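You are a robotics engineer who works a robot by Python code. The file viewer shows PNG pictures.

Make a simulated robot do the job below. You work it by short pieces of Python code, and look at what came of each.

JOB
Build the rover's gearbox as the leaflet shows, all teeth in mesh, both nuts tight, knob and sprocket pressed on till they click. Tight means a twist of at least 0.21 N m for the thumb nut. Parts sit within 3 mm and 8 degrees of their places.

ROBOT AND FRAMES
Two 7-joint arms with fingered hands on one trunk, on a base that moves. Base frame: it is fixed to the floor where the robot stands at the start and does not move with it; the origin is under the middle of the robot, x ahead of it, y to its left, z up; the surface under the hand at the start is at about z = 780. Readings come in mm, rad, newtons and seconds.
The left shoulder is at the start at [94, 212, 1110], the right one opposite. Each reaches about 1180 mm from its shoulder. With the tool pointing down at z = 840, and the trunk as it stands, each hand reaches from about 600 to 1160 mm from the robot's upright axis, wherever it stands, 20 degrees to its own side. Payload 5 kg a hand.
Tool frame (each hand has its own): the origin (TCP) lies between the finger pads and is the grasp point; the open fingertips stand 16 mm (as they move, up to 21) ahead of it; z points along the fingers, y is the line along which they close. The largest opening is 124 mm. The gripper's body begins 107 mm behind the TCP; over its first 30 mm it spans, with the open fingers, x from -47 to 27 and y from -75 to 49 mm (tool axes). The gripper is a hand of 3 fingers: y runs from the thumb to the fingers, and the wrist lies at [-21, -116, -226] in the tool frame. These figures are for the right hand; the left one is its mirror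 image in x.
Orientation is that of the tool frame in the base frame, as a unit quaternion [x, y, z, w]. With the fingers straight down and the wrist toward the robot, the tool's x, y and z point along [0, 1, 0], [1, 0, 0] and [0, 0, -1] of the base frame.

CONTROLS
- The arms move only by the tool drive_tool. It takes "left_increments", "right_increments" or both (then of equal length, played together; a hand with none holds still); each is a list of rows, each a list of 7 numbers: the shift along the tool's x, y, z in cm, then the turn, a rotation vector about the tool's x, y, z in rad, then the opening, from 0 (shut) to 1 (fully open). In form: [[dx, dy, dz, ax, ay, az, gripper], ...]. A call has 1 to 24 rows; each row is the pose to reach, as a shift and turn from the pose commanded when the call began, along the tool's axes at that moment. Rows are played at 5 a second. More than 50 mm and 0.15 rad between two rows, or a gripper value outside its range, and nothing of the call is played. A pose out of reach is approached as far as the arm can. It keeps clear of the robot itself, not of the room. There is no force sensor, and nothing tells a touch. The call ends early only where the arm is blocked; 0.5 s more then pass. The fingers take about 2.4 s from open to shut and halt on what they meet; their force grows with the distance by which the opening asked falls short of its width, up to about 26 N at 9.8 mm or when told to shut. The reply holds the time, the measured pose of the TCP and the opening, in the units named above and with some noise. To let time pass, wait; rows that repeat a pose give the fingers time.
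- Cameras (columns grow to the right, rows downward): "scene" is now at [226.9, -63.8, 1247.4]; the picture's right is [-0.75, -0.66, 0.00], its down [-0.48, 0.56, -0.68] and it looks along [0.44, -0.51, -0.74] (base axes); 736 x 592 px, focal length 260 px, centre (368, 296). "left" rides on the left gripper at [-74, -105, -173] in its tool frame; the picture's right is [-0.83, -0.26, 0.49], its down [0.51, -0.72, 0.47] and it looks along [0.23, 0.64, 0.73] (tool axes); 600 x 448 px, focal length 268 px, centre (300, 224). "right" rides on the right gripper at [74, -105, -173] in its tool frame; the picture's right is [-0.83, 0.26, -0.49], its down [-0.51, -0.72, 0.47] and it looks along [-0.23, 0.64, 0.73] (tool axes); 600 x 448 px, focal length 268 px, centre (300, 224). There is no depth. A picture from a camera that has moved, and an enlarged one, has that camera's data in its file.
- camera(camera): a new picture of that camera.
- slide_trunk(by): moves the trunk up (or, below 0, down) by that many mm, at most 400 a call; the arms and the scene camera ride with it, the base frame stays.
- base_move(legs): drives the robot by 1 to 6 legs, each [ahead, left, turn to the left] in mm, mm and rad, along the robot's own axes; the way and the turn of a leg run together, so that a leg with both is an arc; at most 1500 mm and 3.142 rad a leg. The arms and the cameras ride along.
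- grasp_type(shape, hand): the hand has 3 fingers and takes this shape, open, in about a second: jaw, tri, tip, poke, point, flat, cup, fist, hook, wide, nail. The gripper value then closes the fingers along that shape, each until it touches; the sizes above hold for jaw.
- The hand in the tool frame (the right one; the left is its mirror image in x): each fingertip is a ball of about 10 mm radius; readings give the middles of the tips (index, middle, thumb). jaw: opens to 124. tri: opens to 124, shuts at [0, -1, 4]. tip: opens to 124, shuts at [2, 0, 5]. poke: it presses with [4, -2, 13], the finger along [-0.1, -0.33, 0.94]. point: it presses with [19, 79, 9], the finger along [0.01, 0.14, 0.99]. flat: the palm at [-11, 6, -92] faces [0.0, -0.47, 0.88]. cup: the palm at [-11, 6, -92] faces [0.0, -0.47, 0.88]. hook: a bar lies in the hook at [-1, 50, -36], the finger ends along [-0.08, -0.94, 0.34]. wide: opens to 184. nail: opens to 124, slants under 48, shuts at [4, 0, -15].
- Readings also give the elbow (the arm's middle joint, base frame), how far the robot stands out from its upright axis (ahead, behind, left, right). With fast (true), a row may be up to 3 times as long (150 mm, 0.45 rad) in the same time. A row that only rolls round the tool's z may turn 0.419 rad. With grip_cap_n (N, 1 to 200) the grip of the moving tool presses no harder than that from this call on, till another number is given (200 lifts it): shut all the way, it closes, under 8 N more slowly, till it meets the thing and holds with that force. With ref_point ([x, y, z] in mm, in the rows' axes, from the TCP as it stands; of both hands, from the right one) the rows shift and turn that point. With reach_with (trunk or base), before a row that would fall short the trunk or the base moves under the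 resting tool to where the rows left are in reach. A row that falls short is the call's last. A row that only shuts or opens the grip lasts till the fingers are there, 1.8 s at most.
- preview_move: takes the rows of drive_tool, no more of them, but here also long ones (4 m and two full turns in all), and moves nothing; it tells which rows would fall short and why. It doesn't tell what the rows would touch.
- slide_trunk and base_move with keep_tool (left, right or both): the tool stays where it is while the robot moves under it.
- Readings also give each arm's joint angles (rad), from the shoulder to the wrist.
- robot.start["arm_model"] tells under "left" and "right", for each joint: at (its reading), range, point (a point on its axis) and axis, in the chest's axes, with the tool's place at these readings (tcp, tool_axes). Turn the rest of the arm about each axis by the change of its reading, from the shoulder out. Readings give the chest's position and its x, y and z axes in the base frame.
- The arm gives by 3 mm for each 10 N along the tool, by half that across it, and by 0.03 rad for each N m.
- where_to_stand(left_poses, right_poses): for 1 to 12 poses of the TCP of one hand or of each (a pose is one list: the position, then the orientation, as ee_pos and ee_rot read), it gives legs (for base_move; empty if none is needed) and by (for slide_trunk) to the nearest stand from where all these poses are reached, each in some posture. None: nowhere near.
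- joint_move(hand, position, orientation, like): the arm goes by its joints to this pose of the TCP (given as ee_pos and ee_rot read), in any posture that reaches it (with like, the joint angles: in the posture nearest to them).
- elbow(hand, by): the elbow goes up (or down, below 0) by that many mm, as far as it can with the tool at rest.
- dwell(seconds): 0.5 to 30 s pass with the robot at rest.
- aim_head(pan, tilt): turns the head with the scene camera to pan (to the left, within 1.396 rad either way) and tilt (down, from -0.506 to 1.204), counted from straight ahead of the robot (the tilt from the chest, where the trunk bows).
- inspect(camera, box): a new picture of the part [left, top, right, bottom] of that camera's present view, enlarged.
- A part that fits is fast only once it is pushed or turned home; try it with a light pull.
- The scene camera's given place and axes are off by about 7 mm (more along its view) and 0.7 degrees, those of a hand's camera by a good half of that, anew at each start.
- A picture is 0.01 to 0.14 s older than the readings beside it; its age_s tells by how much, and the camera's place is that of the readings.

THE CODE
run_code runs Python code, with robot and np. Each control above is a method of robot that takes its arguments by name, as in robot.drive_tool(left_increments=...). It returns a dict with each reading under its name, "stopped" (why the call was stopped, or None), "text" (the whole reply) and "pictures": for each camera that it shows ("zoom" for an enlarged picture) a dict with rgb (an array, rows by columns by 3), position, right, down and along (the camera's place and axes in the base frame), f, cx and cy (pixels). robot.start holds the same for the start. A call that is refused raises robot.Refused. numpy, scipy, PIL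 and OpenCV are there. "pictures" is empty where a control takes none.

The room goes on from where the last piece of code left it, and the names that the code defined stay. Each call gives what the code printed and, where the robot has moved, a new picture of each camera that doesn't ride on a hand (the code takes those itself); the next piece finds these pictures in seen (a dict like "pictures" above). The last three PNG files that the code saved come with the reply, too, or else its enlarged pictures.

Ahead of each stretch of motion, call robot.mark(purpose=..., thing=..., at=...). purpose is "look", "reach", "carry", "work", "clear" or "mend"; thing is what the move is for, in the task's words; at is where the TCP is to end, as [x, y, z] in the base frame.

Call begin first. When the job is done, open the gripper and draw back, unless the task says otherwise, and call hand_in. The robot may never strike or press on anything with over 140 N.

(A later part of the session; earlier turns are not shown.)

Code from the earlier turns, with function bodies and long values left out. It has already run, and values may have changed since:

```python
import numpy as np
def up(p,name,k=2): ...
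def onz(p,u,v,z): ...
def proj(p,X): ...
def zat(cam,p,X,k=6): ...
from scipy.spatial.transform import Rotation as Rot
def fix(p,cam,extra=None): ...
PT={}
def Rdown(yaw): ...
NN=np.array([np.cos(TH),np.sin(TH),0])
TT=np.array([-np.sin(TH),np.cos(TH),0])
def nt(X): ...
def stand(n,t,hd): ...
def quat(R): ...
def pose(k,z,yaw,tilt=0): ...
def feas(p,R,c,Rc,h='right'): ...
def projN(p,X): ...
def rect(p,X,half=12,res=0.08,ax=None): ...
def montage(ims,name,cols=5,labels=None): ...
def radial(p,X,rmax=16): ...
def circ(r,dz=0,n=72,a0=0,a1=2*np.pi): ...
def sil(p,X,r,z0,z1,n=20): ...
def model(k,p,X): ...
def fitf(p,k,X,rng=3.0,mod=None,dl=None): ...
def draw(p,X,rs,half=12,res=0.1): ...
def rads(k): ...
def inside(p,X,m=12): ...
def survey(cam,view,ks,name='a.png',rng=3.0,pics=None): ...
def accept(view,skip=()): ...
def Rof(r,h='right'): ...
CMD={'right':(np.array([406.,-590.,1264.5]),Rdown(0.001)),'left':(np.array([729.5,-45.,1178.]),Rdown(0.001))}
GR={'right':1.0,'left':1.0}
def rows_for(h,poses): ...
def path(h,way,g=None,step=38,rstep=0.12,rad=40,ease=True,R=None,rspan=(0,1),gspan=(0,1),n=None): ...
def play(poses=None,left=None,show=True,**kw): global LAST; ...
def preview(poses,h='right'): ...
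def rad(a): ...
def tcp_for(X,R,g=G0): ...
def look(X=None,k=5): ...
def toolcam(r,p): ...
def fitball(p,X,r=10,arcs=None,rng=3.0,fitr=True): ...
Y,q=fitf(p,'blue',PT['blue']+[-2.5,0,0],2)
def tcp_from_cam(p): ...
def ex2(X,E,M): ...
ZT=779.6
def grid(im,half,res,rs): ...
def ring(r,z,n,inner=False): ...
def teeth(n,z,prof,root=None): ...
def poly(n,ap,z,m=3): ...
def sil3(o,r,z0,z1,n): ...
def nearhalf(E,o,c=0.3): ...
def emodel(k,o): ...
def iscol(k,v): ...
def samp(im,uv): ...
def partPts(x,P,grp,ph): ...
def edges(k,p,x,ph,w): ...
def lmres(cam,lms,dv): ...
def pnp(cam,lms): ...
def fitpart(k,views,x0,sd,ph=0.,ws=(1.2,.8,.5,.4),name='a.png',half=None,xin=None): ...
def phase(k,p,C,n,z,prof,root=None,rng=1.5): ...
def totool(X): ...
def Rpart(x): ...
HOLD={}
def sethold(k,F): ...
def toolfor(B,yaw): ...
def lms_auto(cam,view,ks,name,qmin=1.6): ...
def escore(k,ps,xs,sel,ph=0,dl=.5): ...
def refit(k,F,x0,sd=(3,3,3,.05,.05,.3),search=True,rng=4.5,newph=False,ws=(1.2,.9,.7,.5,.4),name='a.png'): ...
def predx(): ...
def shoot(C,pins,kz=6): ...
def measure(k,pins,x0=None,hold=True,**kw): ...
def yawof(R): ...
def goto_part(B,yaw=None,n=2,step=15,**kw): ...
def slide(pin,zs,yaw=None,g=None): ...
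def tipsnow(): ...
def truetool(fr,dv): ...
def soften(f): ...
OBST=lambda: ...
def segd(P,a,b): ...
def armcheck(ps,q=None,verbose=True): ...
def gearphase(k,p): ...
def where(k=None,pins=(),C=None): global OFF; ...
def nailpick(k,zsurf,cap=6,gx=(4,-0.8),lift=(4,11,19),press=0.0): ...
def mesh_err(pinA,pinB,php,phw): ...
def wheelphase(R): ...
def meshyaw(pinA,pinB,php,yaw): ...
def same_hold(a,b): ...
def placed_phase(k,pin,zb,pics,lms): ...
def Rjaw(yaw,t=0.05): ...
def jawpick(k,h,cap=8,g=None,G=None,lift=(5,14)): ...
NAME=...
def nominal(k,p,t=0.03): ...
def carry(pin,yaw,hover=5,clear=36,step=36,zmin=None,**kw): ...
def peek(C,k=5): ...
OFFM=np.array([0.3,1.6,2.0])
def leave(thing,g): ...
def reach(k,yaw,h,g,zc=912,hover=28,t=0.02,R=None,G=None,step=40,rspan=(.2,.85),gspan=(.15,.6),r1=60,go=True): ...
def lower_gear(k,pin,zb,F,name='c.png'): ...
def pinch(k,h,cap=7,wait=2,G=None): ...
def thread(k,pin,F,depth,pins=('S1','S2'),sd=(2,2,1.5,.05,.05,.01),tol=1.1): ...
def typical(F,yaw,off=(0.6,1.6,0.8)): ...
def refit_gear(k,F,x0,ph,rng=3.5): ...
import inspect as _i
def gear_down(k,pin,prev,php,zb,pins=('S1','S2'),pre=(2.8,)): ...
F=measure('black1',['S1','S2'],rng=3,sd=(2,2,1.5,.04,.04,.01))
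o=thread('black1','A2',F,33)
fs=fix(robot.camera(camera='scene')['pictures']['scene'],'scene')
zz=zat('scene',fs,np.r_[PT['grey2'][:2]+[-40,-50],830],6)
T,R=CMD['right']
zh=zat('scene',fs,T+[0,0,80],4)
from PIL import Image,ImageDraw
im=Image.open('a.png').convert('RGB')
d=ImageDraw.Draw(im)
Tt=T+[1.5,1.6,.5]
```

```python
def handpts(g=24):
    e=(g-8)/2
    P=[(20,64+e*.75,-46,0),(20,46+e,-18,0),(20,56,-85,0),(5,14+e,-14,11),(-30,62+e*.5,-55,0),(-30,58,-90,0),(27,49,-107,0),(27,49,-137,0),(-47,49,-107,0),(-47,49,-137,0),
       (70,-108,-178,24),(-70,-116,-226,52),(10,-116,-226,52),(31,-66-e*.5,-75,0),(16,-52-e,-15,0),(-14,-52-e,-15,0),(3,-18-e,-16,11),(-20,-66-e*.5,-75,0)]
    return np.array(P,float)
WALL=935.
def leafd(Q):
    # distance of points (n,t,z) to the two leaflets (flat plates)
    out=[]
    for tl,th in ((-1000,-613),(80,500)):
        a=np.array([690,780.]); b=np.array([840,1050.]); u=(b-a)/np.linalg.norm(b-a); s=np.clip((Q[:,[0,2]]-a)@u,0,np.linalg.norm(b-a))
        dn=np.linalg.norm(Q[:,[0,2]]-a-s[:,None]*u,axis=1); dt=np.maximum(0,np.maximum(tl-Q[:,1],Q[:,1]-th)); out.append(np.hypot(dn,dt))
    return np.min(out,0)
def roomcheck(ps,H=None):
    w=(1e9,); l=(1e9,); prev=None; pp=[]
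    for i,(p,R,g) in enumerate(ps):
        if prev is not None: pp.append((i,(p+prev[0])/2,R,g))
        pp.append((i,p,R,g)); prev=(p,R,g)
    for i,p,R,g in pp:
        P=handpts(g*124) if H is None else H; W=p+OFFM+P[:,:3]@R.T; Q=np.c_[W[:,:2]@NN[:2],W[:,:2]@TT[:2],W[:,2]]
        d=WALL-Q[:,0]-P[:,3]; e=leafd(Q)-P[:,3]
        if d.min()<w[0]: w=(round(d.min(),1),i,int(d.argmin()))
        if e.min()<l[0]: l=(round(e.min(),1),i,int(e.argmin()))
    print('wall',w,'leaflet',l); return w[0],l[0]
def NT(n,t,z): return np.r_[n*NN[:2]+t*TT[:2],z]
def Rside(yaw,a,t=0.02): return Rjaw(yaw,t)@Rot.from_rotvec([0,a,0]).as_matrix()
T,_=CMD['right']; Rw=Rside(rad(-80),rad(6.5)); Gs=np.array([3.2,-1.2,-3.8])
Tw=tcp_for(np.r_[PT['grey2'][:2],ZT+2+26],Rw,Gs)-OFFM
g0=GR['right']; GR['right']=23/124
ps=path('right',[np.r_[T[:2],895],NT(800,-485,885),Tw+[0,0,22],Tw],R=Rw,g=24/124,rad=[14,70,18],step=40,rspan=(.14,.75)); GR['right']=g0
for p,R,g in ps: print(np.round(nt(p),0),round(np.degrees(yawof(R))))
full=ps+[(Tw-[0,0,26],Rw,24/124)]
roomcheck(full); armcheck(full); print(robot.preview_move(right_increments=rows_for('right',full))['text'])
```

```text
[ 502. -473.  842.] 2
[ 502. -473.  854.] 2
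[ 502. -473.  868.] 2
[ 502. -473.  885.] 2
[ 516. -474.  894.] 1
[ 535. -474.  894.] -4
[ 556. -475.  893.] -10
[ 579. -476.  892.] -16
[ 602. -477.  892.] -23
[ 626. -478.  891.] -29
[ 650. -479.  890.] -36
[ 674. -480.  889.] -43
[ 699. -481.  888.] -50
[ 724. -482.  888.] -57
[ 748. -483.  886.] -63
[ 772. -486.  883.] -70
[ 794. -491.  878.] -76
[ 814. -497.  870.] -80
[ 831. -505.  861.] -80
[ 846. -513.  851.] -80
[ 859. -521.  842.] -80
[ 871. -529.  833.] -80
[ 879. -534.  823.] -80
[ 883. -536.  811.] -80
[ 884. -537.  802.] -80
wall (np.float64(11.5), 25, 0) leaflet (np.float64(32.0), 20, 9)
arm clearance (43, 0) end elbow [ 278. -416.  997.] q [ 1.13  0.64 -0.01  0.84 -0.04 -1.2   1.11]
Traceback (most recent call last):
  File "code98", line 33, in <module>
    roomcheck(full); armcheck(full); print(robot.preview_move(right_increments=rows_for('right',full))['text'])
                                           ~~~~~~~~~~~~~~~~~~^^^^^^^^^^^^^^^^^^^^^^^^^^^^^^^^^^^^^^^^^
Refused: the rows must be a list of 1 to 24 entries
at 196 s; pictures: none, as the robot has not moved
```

```python
g0=GR['right']; GR['right']=23/124
ps=path('right',[np.r_[T[:2],895],NT(800,-485,885),Tw+[0,0,22],Tw],R=Rw,g=24/124,rad=[14,70,18],step=44,rstep=.145,rspan=(.12,.84)); GR['right']=g0
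full=ps+[(Tw-[0,0,26],Rw,24/124)]; print(len(ps))
w,l=roomcheck(full); c=armcheck(full); pv=robot.preview_move(right_increments=rows_for('right',full))['text']; print(pv)
if w>8 and l>15 and c>15 and 'every row' in pv:
    leave('black spacer',23)
    robot.mark(purpose='reach',thing='grey spacer',at=(Tw-[0,0,26]).tolist()); play(ps); where('grey2')
```

```text
18
wall (np.float64(11.5), 18, 0) leaflet (np.float64(31.8), 14, 9)
arm clearance (47, 18) end elbow [ 278. -417.  998.] q [ 1.13  0.64 -0.02  0.84 -0.04 -1.2   1.11]
every row is in reach
right fingertips at the last pose, as now bent (base frame): [[753.0, -726.0, 793.0], [725.0, -714.0, 847.0], [745.0, -696.0, 794.0]]
t 201.9 cmd [ 745.5 -716.2  801.5] err [ 0.8 -0.4  2.5] [ 0.002 -0.003  0.001] open 24.0 tips [[4.5, 21.9, -14.8], [-12.9, -4.4, -56.9], [3.0, -22.6, -16.0]] q [1.136, 0.641, 0.026, 0.885, -0.052, -1.25, 1.077] elbow [279.3, -419.4, 995.5] chest [-16.0, 80.8, 1275.5]
lm 0 true-cmd [2.61 1.14 2.67] [ 0.0046 -0.003   0.0029] part top in tool [-0.2 -2.2  6.5]
at 202 s; pictures: scene, b.png, a.png
```

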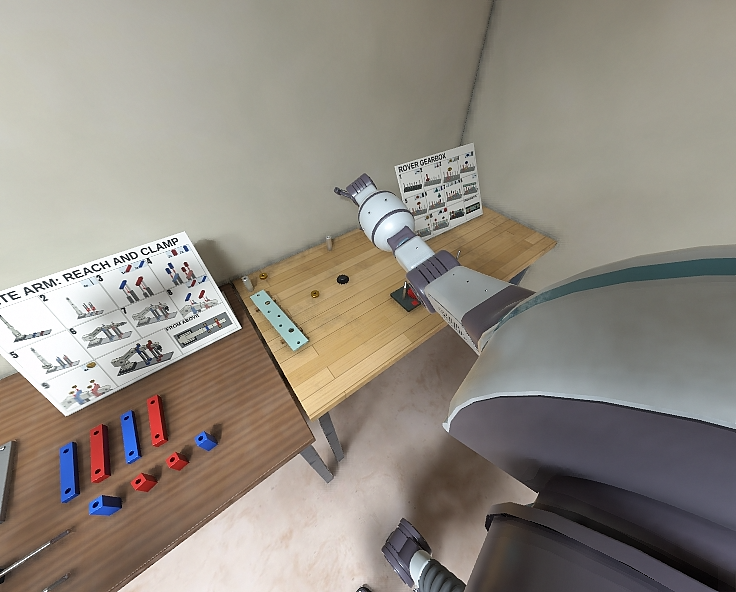

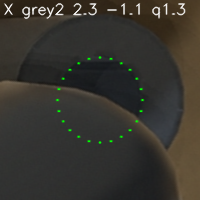

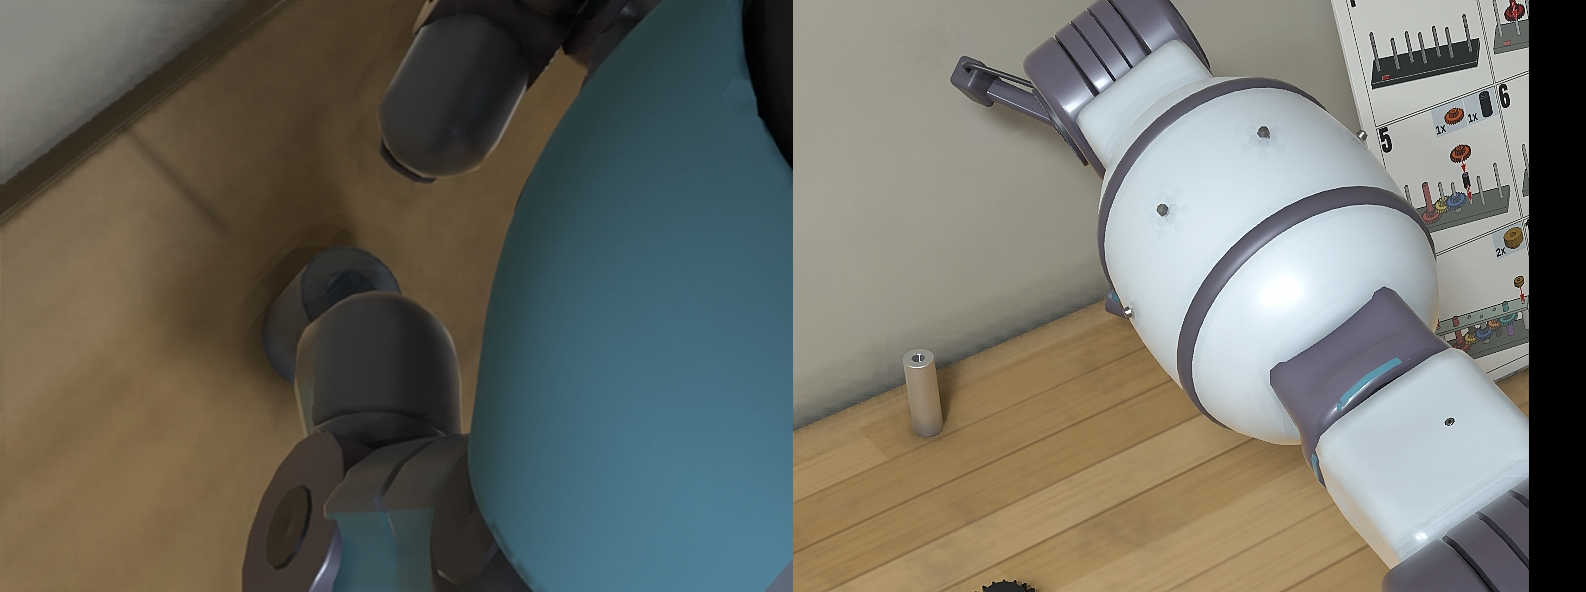

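```python
OFF=np.array([0.3,2.0,2.6])
Tg,r=pinch('grey2',1.5,cap=6,G=Gs)
a=zat('right',fix(robot.camera(camera='right')['pictures']['right'],'right'),Tg+[0,0,12],6); up(a,'a.png')
```

```text
t 204.5 cmd [ 745.5 -716.6  774.4] err [2.3 1.5 0.8] [ 0.    -0.005  0.003] open 12.0 tips [[6.5, 13.7, -15.3], [-12.4, -4.3, -67.0], [2.7, -18.3, -17.0]] q [1.136, 0.627, 0.023, 0.834, -0.066, -1.197, 1.094] elbow [281.2, -414.7, 995.2] chest [-15.9, 80.9, 1275.4]
at 205 s; pictures: scene, a.png
```

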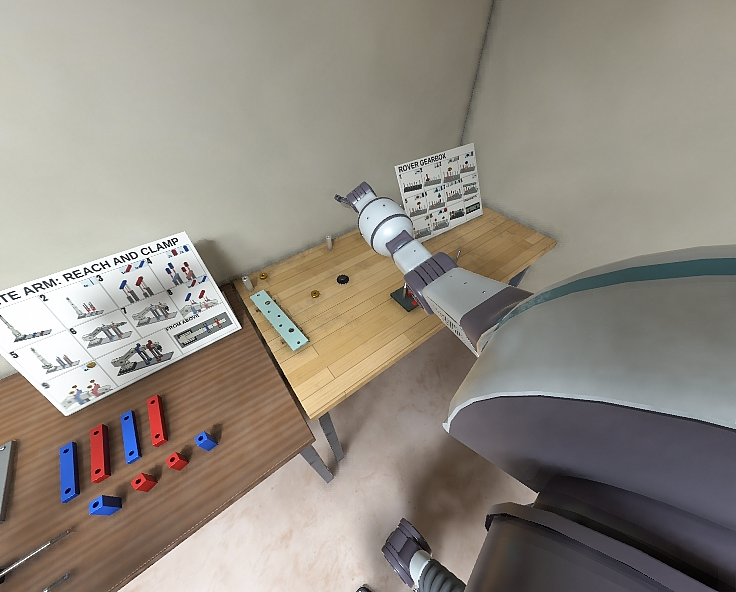

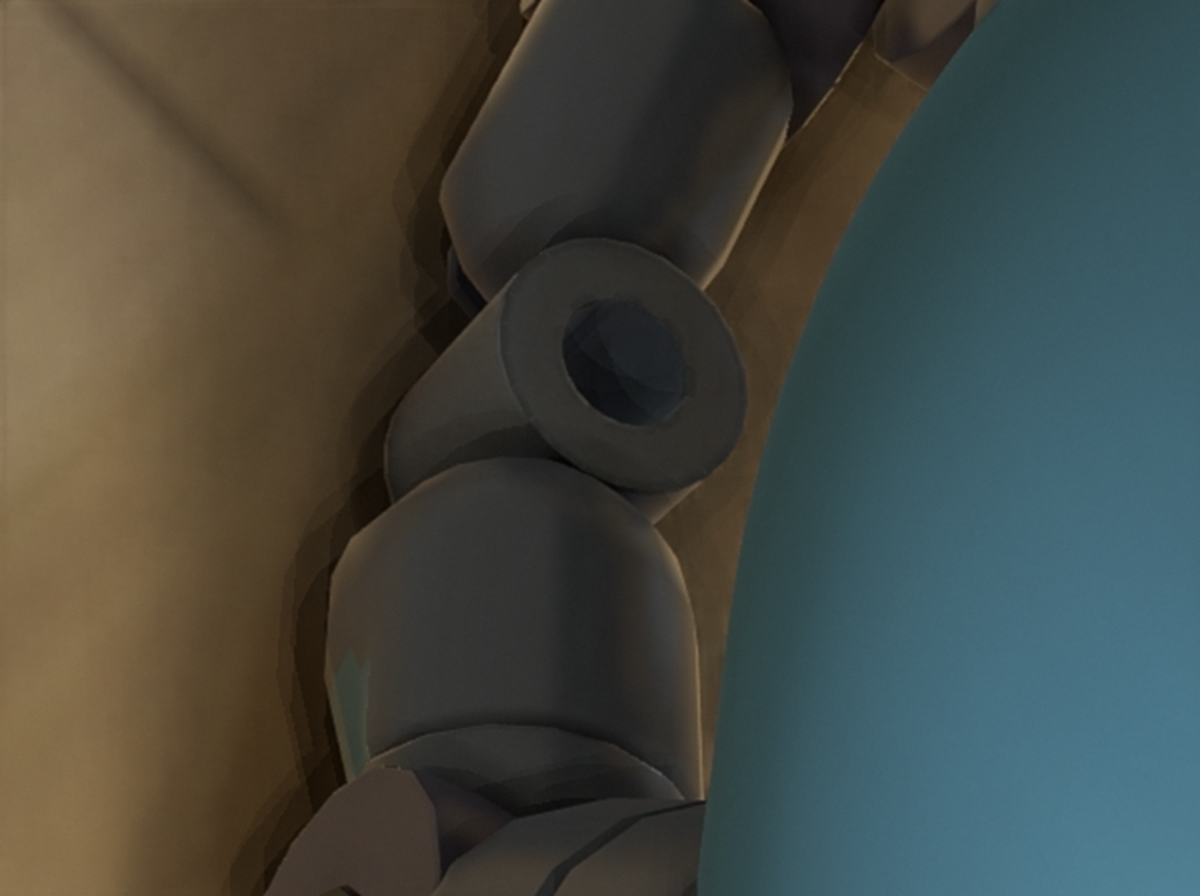

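```python
T,R=CMD['right']; yw=rad(0)
HOLD['R']=R.T.copy(); HOLD['p']=(np.r_[PT['grey2'][:2],ZT]-(T+[1.3,1.5,1.2]))@R+np.array([1.2,1.6,.6])@Rdown(yw); print(HOLD['p'],HOLD['R'][:,2])
T2,R2=toolfor(PT['A3']+[0,0,4.5],yw)
ps=path('right',[T+[-2,0,42],NT(800,-485,885),np.r_[T2[:2],T2[2]+32],T2],R=R2,rad=[22,70,25],step=40,rstep=.14,rspan=(.2,.88)); print(len(ps))
w,l=roomcheck(ps); c=armcheck(ps)
if w>8 and l>15 and c>15:
    robot.mark(purpose='carry',thing='grey spacer',at=T2.tolist()); play(ps)
    F=measure('grey2',['S1','S2'],rng=3.5,sd=(2.5,2.5,1.5,.06,.06,.01)); print((F['x'][:3]-PT['A3']).round(2))
```

```text
[ 3.89797853 -0.66791871 -4.41555185] [ 0.11318057  0.01999867 -0.99337315]
19
wall (np.float64(15.5), 0, 0) leaflet (np.float64(32.0), 3, 9)
arm clearance (50, 0) end elbow [-134. -461.  947.] q [-0.04  0.7   0.87  1.87  1.21 -1.34 -0.34]
t 208.8 cmd [ 365.5 -603.4  858.4] err [1.9 4.1 0.3] [ 0.001 -0.004 -0.   ] open 10.8 tips [[5.8, 14.0, -14.1], [-12.2, -2.6, -69.9], [2.7, -18.3, -17.0]] q [-0.037, 0.696, 0.869, 1.88, 1.203, -1.335, -0.335] elbow [-136.2, -461.0, 947.2] chest [-16.6, 80.7, 1276.9]
lm 9 10 dv [ 1.179  0.212  0.696  0.    -0.001 -0.001]
grey2 pos [ 365.37 -598.87  863.19] tilt deg [1.47 2.76] phase [79.9 -0. ] sd [0.19 0.15 0.23] [0.23 0.31] n [102, 116]
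in tool [ 5.02  0.   -4.26] axis [ 0.087  0.068 -0.994]
[0.67 1.13 4.49]
at 209 s; pictures: scene, b.png, a.png
```

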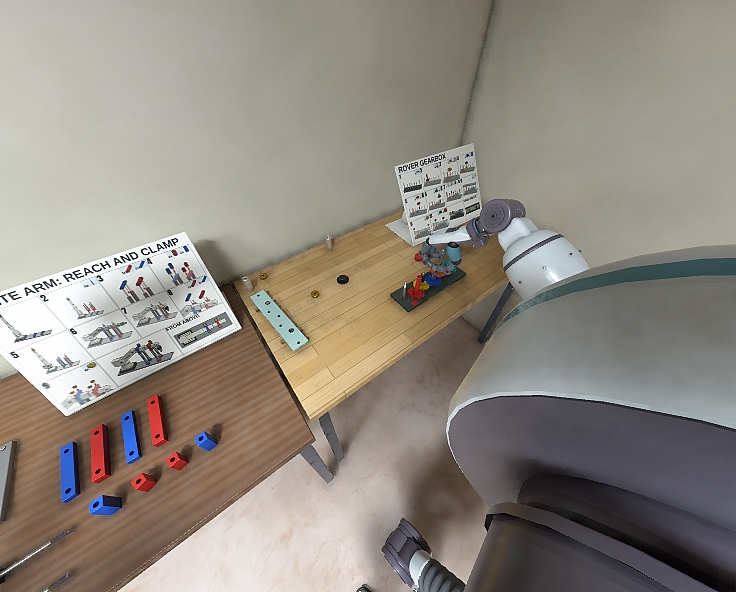

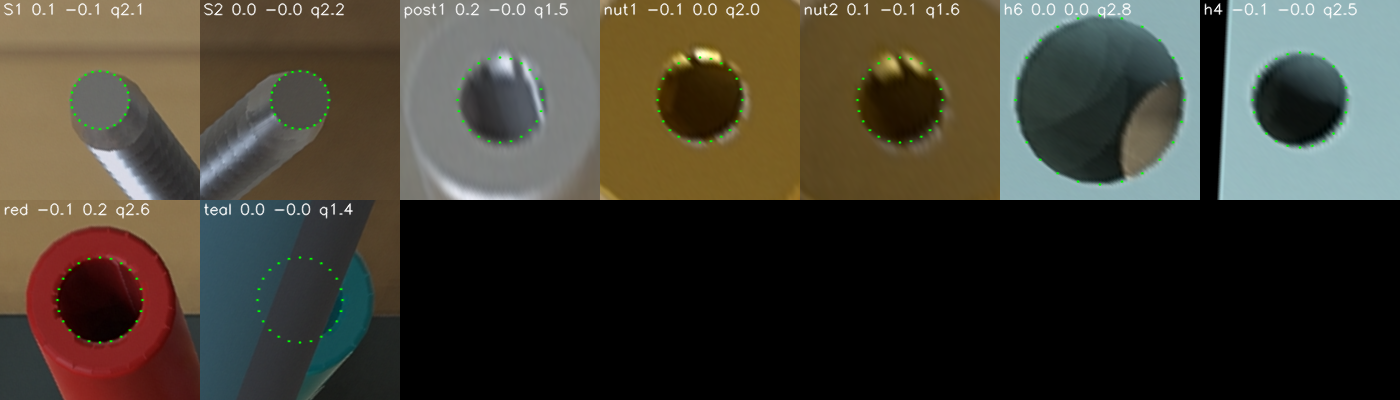

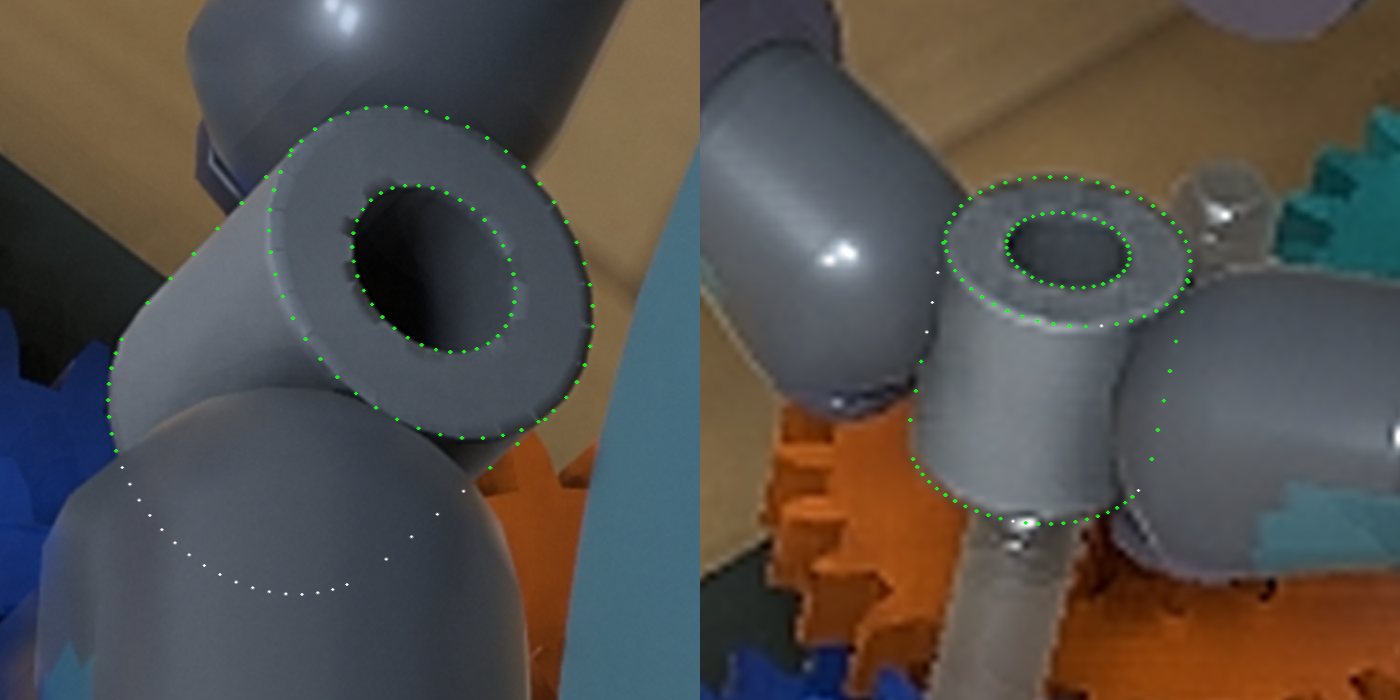

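```python
o=thread('grey2','A3',F,23); print(o is None)
```

```text
t 209.7 cmd [ 365.  -604.6  856. ] err [1.2 2.3 1.9] [ 0.001 -0.004  0.004] open 10.3 tips [[5.8, 14.0, -14.1], [-11.5, -2.1, -71.0], [3.1, -17.9, -15.7]] q [-0.042, 0.663, 0.885, 1.892, 1.197, -1.297, -0.375] elbow [-139.5, -450.5, 934.7] chest [-16.2, 80.6, 1276.9]
lm 8 10 dv [ 1.193  1.316 -0.719  0.001  0.    -0.001]
grey2 pos [ 364.69 -600.65  860.26] tilt deg [ 0.2  -1.82] phase [79.7 -0. ] sd [0.2  0.16 0.22] [0.23 0.3 ] n [102, 118]
in tool [ 4.32 -0.04 -3.88] axis [ 0.084  0.037 -0.996]
at tip [-0.01 -0.66  1.56]
t 211.3 cmd [ 364.9 -604.   831.5] err [1.6 1.2 1.3] [ 0.001 -0.006 -0.002] open 10.3 tips [[5.9, 13.5, -14.6], [-11.5, -2.1, -71.0], [3.1, -17.9, -15.7]] q [-0.04, 0.661, 0.846, 1.871, 1.166, -1.279, -0.372] elbow [-140.7, -446.9, 934.9] chest [-16.6, 80.7, 1276.9]
True
at 211 s; pictures: scene, b.png, a.png, c.png
```

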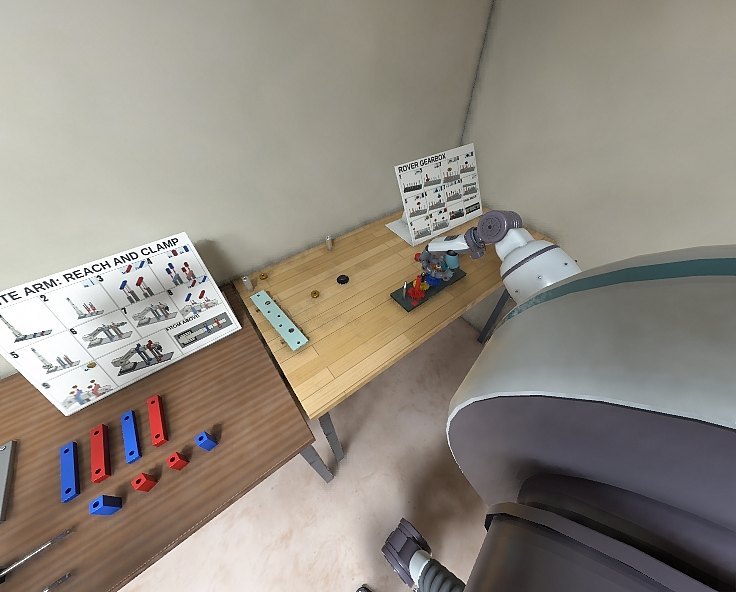

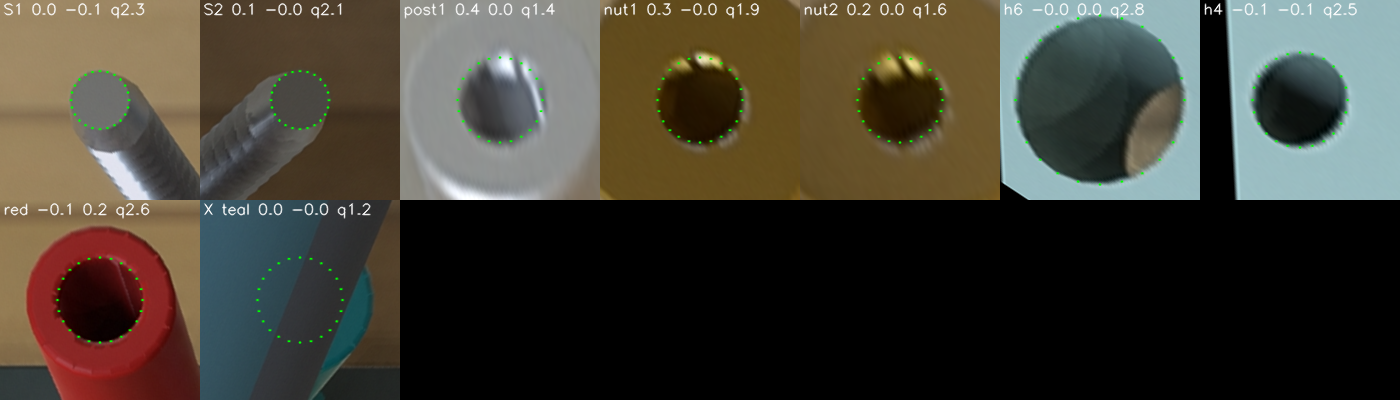

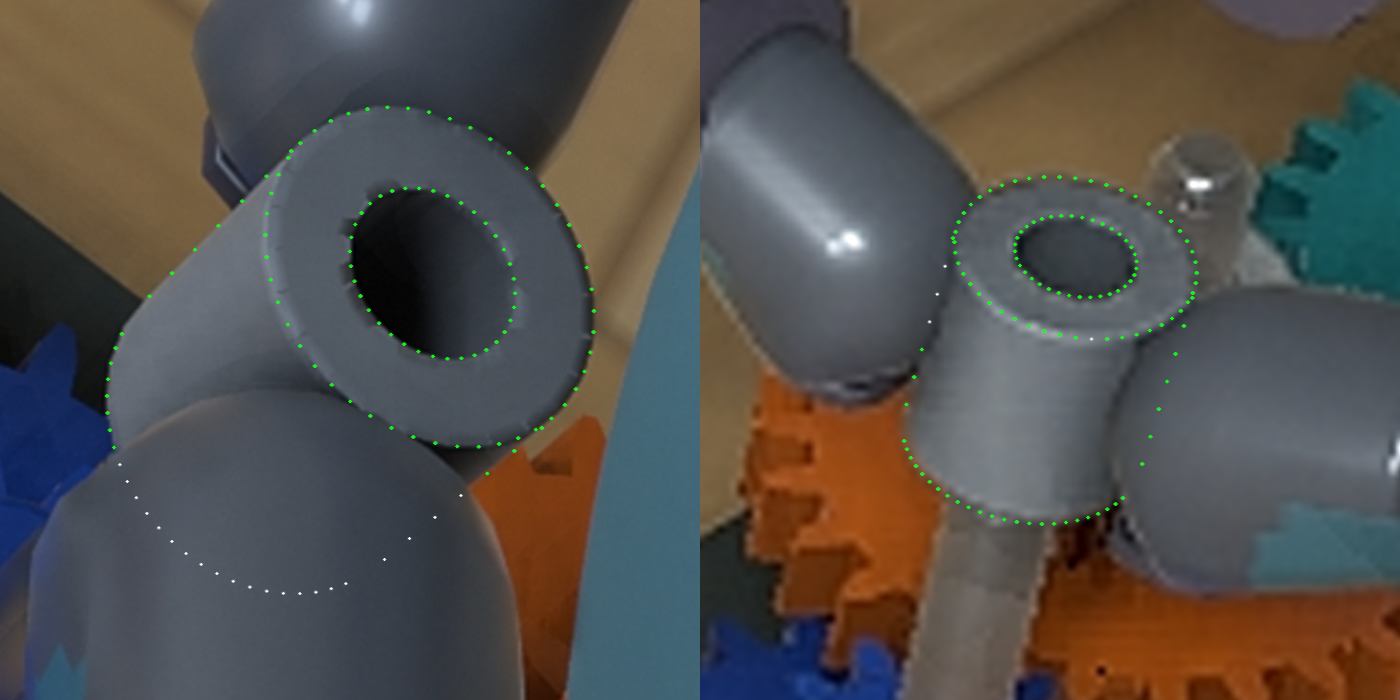

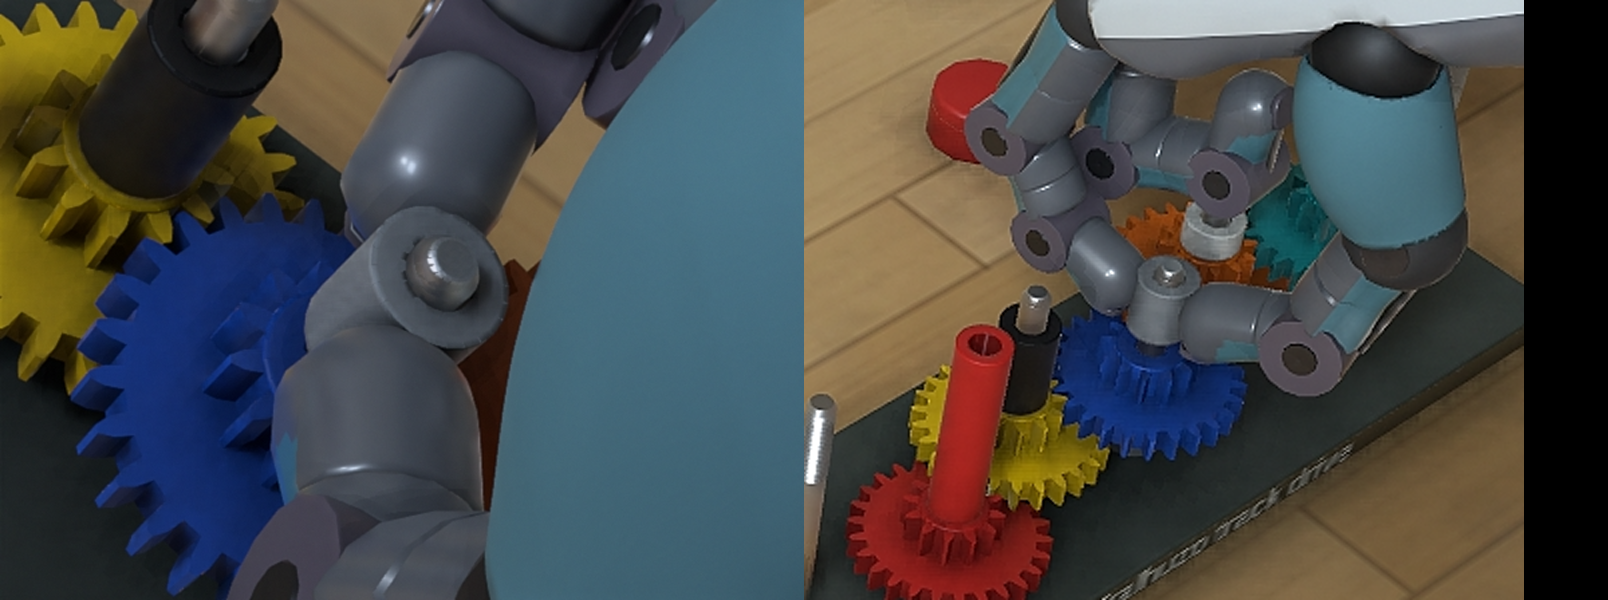

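```python
def plan(k,Rw,G,h,g,hover,g0,via=(),zc=895,rad_=(14,60),step=44,rspan=(.12,.84),lift=20):
    T,_=CMD['right']; Tw=tcp_for(np.r_[PT[k][:2],ZT+h+hover],Rw,G)-OFFM
    gg=GR['right']; GR['right']=g0/124
    ps=path('right',[np.r_[T[:2],zc]]+list(via)+[Tw+[0,0,lift],Tw],R=Rw,g=g/124,rad=[rad_[0]]+[70]*len(via)+[rad_[1]],step=step,rstep=.145,rspan=rspan); GR['right']=gg
    full=ps+[(Tw-[0,0,hover],Rw,g/124)]; print('rows',len(ps))
    w,l=roomcheck(full); c=armcheck(full); pv=robot.preview_move(right_increments=rows_for('right',full[-24:] if len(full)<=24 else full[1::2]+[full[-1]]))['text']; print(pv[:300])
    return ps,Tw,(w>8 and l>12 and c>15 and 'every row' in pv)
Rw=Rside(rad(-77),rad(3),0.03); Gs=np.array([3.6,-1.2,-3.8])
ps,Tw,ok=plan('post1',Rw,Gs,39,27,27,23,zc=897,lift=42,rad_=(14,45))
for p,R,g in ps: print(np.round(nt(p),0),round(np.degrees(yawof(R))))
if ok:
    leave('grey spacer',23)
    robot.mark(purpose='reach',thing='pillar',at=(Tw-[0,0,27]).tolist()); play(ps); where('post1')
```

```text
rows 17
wall (np.float64(12.3), 16, 0) leaflet (np.float64(136.7), 8, 4)
arm clearance (50, 0) end elbow [ 287. -365.  961.] q [ 1.09  0.53 -0.16  1.17 -0.1  -1.53  1.23]
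every row is in reach
right fingertips at the last pose, as now bent (base frame): [[790.0, -536.0, 831.0], [766.0, -524.0, 885.0], [780.0, -506.0, 831.0]]
[ 488. -510.  848.] 0
[ 488. -510.  869.] 0
[ 492. -508.  894.] -1
[ 518. -497.  896.] -7
[ 548. -484.  895.] -14
[ 581. -470.  893.] -21
[ 615. -456.  892.] -29
[ 650. -441.  891.] -37
[ 685. -426.  889.] -45
[ 720. -411.  888.] -53
[ 753. -396.  886.] -60
[ 786. -382.  885.] -68
[ 816. -370.  884.] -75
[ 843. -358.  882.] -77
[ 865. -348.  874.] -77
[ 875. -344.  856.] -77
[ 877. -343.  840.] -77
t 216.7 cmd [ 781.  -526.1  839.7] err [0.2 0.4 3.1] [ 0.    -0.003  0.003] open 25.1 tips [[4.5, 22.8, -13.5], [-12.6, -4.0, -57.1], [2.9, -24.0, -16.2]] q [1.107, 0.503, -0.103, 1.208, -0.143, -1.581, 1.168] elbow [295.0, -358.2, 959.9] chest [-15.4, 81.0, 1276.1]
lm 0 true-cmd [1.82 2.21 5.47] [-0.0006 -0.0015  0.0013] part top in tool [ 1.3 -1.4  9.6]
at 217 s; pictures: scene, b.png, a.png
```

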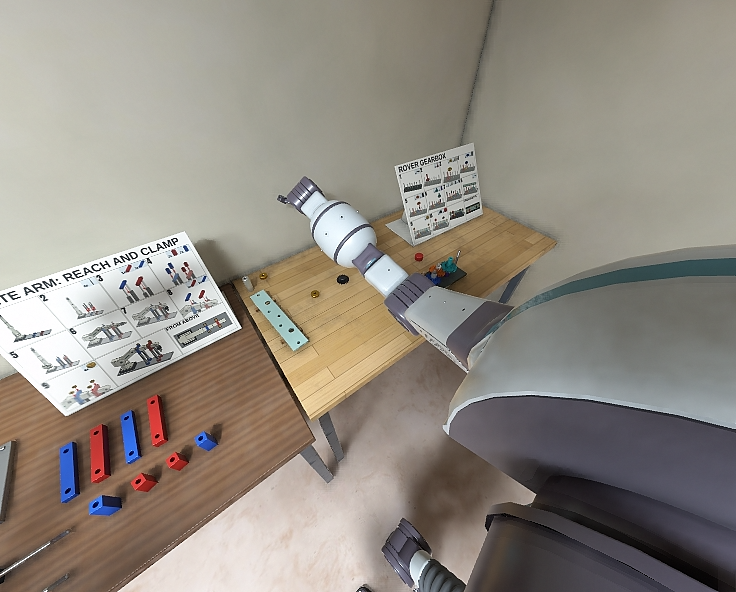

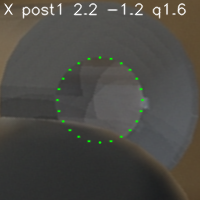

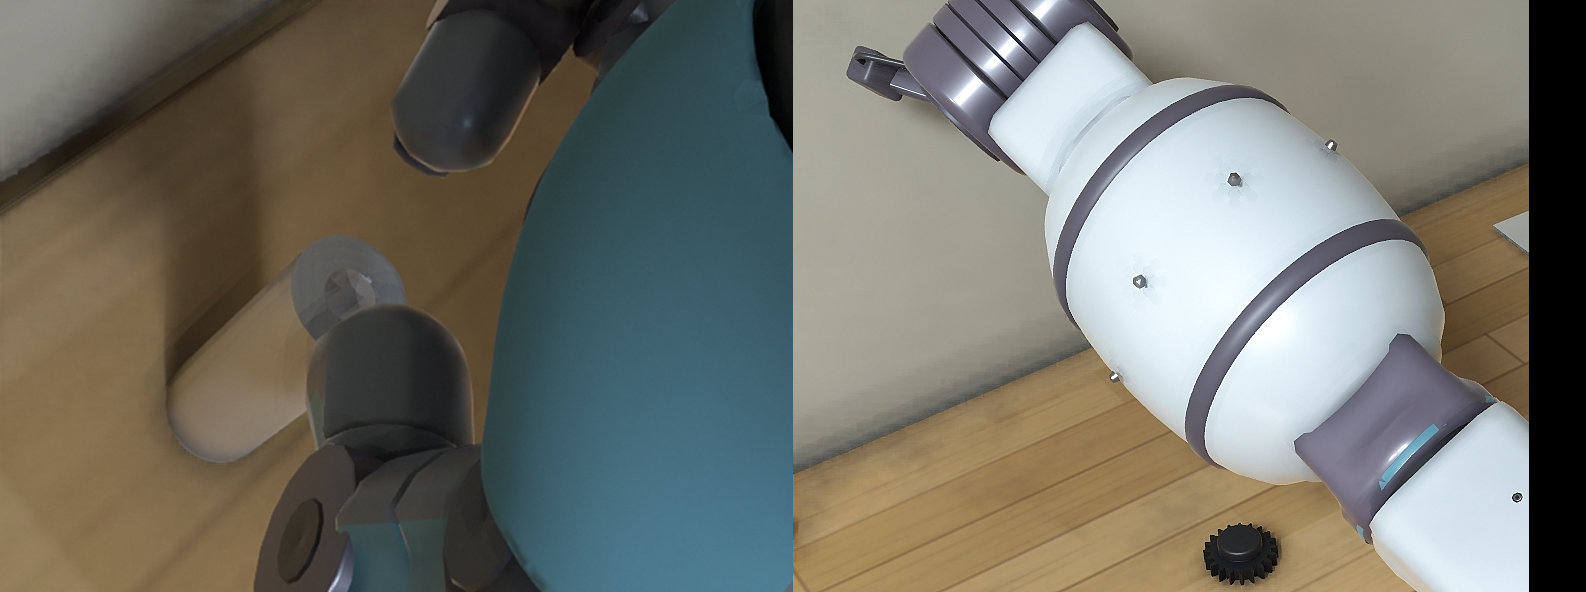

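```python
def where1(k,n=5):
    """offset of the true tool from the commanded one, from one part alone; height from averaged readings"""
    global OFF
    T,R=CMD['right']; Ts=[]
    for i in range(n):
        fr=robot.camera(camera='right')['pictures']['right']; Ts.append(truetool(fr,np.zeros(6))[0])
    Tm=np.mean(Ts,0); z=zat('right',fix(fr,'right'),PT[k]); Tz,Rt=truetool(fr,np.zeros(6))
    p=fix(z,'right'); cam_in_tool=Rt.T@(fix(fr,'right')['position']-Tz); p['position']=Tm+Rt@cam_in_tool
    Y,q=fitf(p,k,PT[k],3.6); OFF=Tm-T-np.r_[(Y-PT[k])[:2],0]
    print('readings',(Tm-T).round(2),np.std(Ts,0).round(2),'seen',(Y-PT[k]).round(2),q.round(2),'OFF',OFF.round(2))
    montage([draw(p,Y,rads(k),14,.05)],'b.png'); return Y,q
Y,q=where1('post1')
if q>1.3 and np.abs(OFF-[0,1.6,3]).max()<2.2:
    Tg,r=pinch('post1',38.5,cap=8,G=Gs)
    a=zat('right',fix(robot.camera(camera='right')['pictures']['right'],'right'),Tg+[0,0,-5],4); up(a,'a.png')
```

```text
Traceback (most recent call last):
  File "code104", line 12, in <module>
    Y,q=where1('post1')
        ~~~~~~^^^^^^^^^
  File "code104", line 10, in where1
    print('readings',(Tm-T).round(2),np.std(Ts,0).round(2),'seen',(Y-PT[k]).round(2),q.round(2),'OFF',OFF.round(2))
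                                                                                     ^^^^^^^
AttributeError: 'float' object has no attribute 'round'
at 217 s; pictures: 1315_zoom.png
```

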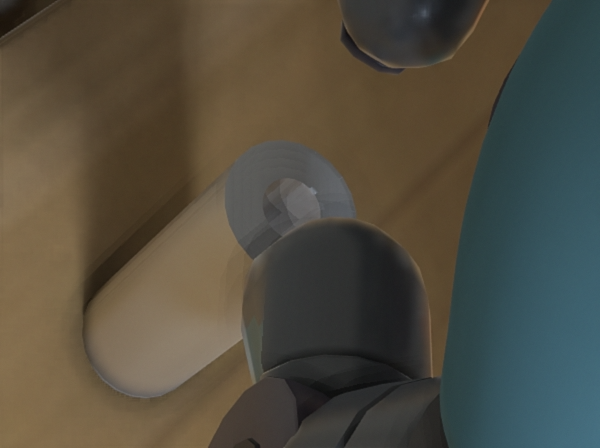

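```python
def where1(k,n=5):
    global OFF
    T,R=CMD['right']; Ts=[]
    for i in range(n):
        fr=robot.camera(camera='right')['pictures']['right']; Ts.append(truetool(fr,np.zeros(6))[0])
    Tm=np.mean(Ts,0); z=zat('right',fix(fr,'right'),PT[k]); Tz,Rt=truetool(fr,np.zeros(6))
    p=fix(z,'right'); cam_in_tool=Rt.T@(fix(fr,'right')['position']-Tz); p['position']=Tm+Rt@cam_in_tool
    Y,q=fitf(p,k,PT[k],3.6); OFF=Tm-T-np.r_[(Y-PT[k])[:2],0]
    print('readings',(Tm-T).round(2),np.std(Ts,0).round(2),'seen',(Y-PT[k]).round(2),round(q,2),'OFF',OFF.round(2))
    montage([draw(p,Y,rads(k),14,.05)],'b.png'); return Y,q
Y,q=where1('post1')
if q>1.3 and np.abs(OFF-[0,1.6,3]).max()<2.2:
    Tg,r=pinch('post1',38.5,cap=8,G=Gs)
    a=zat('right',fix(robot.camera(camera='right')['pictures']['right'],'right'),Tg+[0,0,-5],4); up(a,'a.png')
```

```text
readings [1.82 2.21 5.47] [0. 0. 0.] seen [ 2.23 -1.16  0.  ] 1.78 OFF [-0.41  3.37  5.47]
at 217 s; pictures: b.png
```

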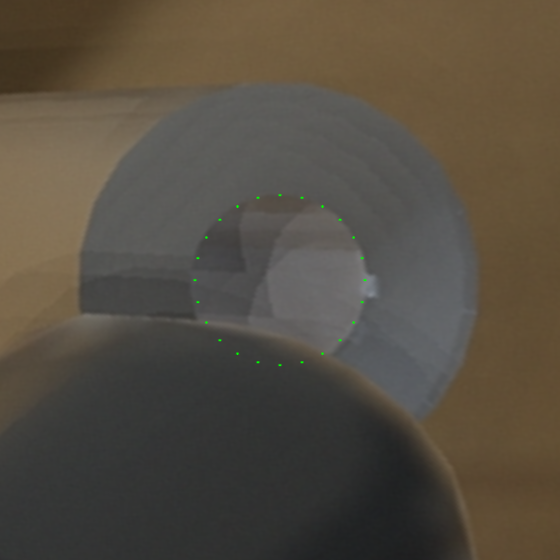

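```python
OFF=np.array([-0.4,2.8,4.5])
Tg,r=pinch('post1',38.5,cap=8,G=Gs)
a=zat('right',fix(robot.camera(camera='right')['pictures']['right'],'right'),Tg+[0,0,-5],4); up(a,'a.png')
```

```text
t 219.6 cmd [ 781.7 -527.3  809.7] err [0.7 1.6 2.3] [ 0.002 -0.002  0.003] open 12.6 tips [[6.5, 14.5, -13.2], [-12.0, -5.1, -67.9], [3.1, -18.6, -16.9]] q [1.091, 0.499, -0.12, 1.162, -0.14, -1.525, 1.199] elbow [292.4, -355.5, 954.0] chest [-15.5, 81.1, 1276.6]
at 220 s; pictures: scene, a.png
```

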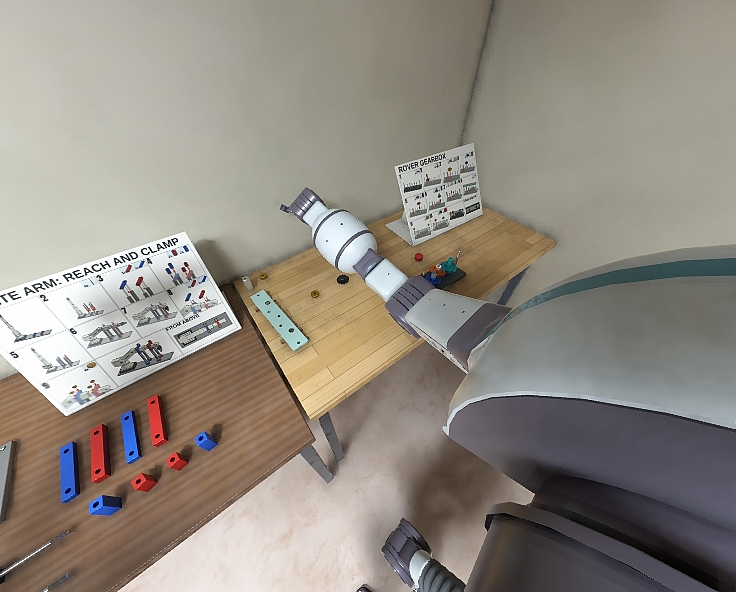

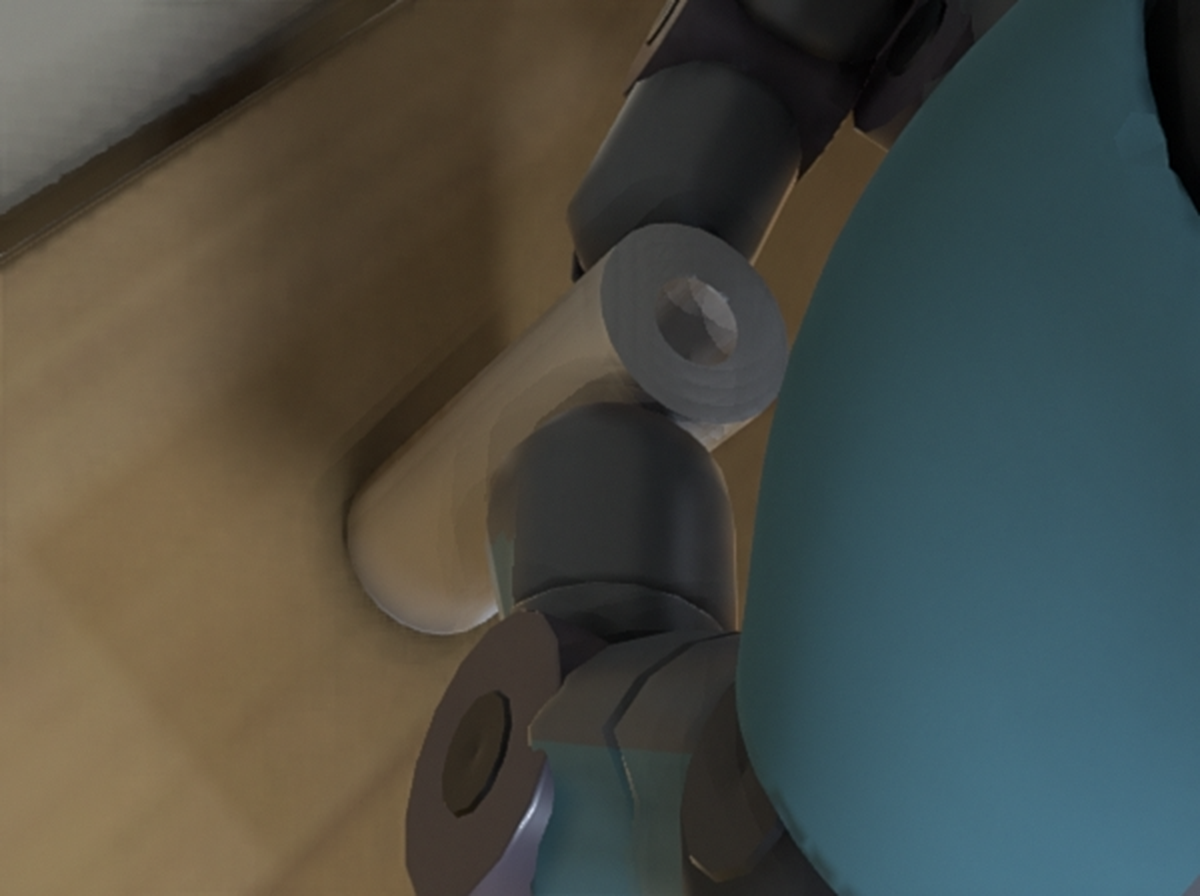

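```python
def upright(k,yw,off):
    T,R=CMD['right']; HOLD['R']=R.T.copy(); HOLD['p']=(np.r_[PT[k][:2],ZT]-(T+off))@R+np.array([1.2,1.6,.6])@Rdown(yw); print(HOLD['p'].round(2),HOLD['R'][:,2].round(3))
def bring(k,pin,yw,via=(),hover=5,clear=28,up0=(-2,0,45),rad_=(25,25),step=40,rspan=(.2,.88),zc=None):
    T,R=CMD['right']; T2,R2=toolfor(PT[pin]+[0,0,hover],yw)
    ps=path('right',[T+up0]+list(via)+[np.r_[T2[:2],T2[2]+clear],T2],R=R2,rad=[rad_[0]]+[70]*len(via)+[rad_[1]],step=step,rstep=.14,rspan=rspan); print('rows',len(ps))
    w,l=roomcheck(ps); c=armcheck(ps)
    if not(w>8 and l>12 and c>15): return ps
    robot.mark(purpose='carry',thing=NAME[k],at=T2.tolist()); play(ps)
upright('post1',rad(-6),np.array([0,2.4,3.5]))
o=bring('post1','S2',rad(-6),up0=(-3,0,70),rad_=(45,25))
if o is None:
    F=measure('post1',['S1','S2'],rng=4,sd=(3,3,2,.06,.06,.01)); print((F['x'][:3]-PT['S2']).round(2))
```

```text
[ 3.06 -1.78 33.  ] [ 0.052  0.03  -0.998]
rows 18
wall (np.float64(16.4), 0, 0) leaflet (np.float64(94.0), 9, 4)
arm clearance (70, 4) end elbow [-110. -495.  977.] q [-0.    0.8   1.02  1.69  1.21 -1.39 -0.42]
t 223.6 cmd [ 345.6 -725.5  912.7] err [0.7 2.9 1.8] [ 0.003 -0.01  -0.002] open 12.4 tips [[6.5, 14.5, -13.2], [-11.6, -3.6, -70.8], [3.1, -18.6, -16.9]] q [0.026, 0.782, 1.019, 1.695, 1.189, -1.412, -0.424] elbow [-107.0, -490.3, 968.6] chest [-15.3, 80.8, 1276.6]
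lm 4 10 dv [ 0.031  1.38   0.884 -0.    -0.     0.002]
post1 pos [ 343.72 -718.36  881.76] tilt deg [1.55 0.88] phase [71. -0.] sd [0.15 0.19 0.21] [0.09 0.08] n [135, 150]
in tool [ 5.27 -3.58 31.12] axis [ 0.027  0.048 -0.998]
[-1.63  2.29  6.94]
at 224 s; pictures: scene, b.png, a.png
```

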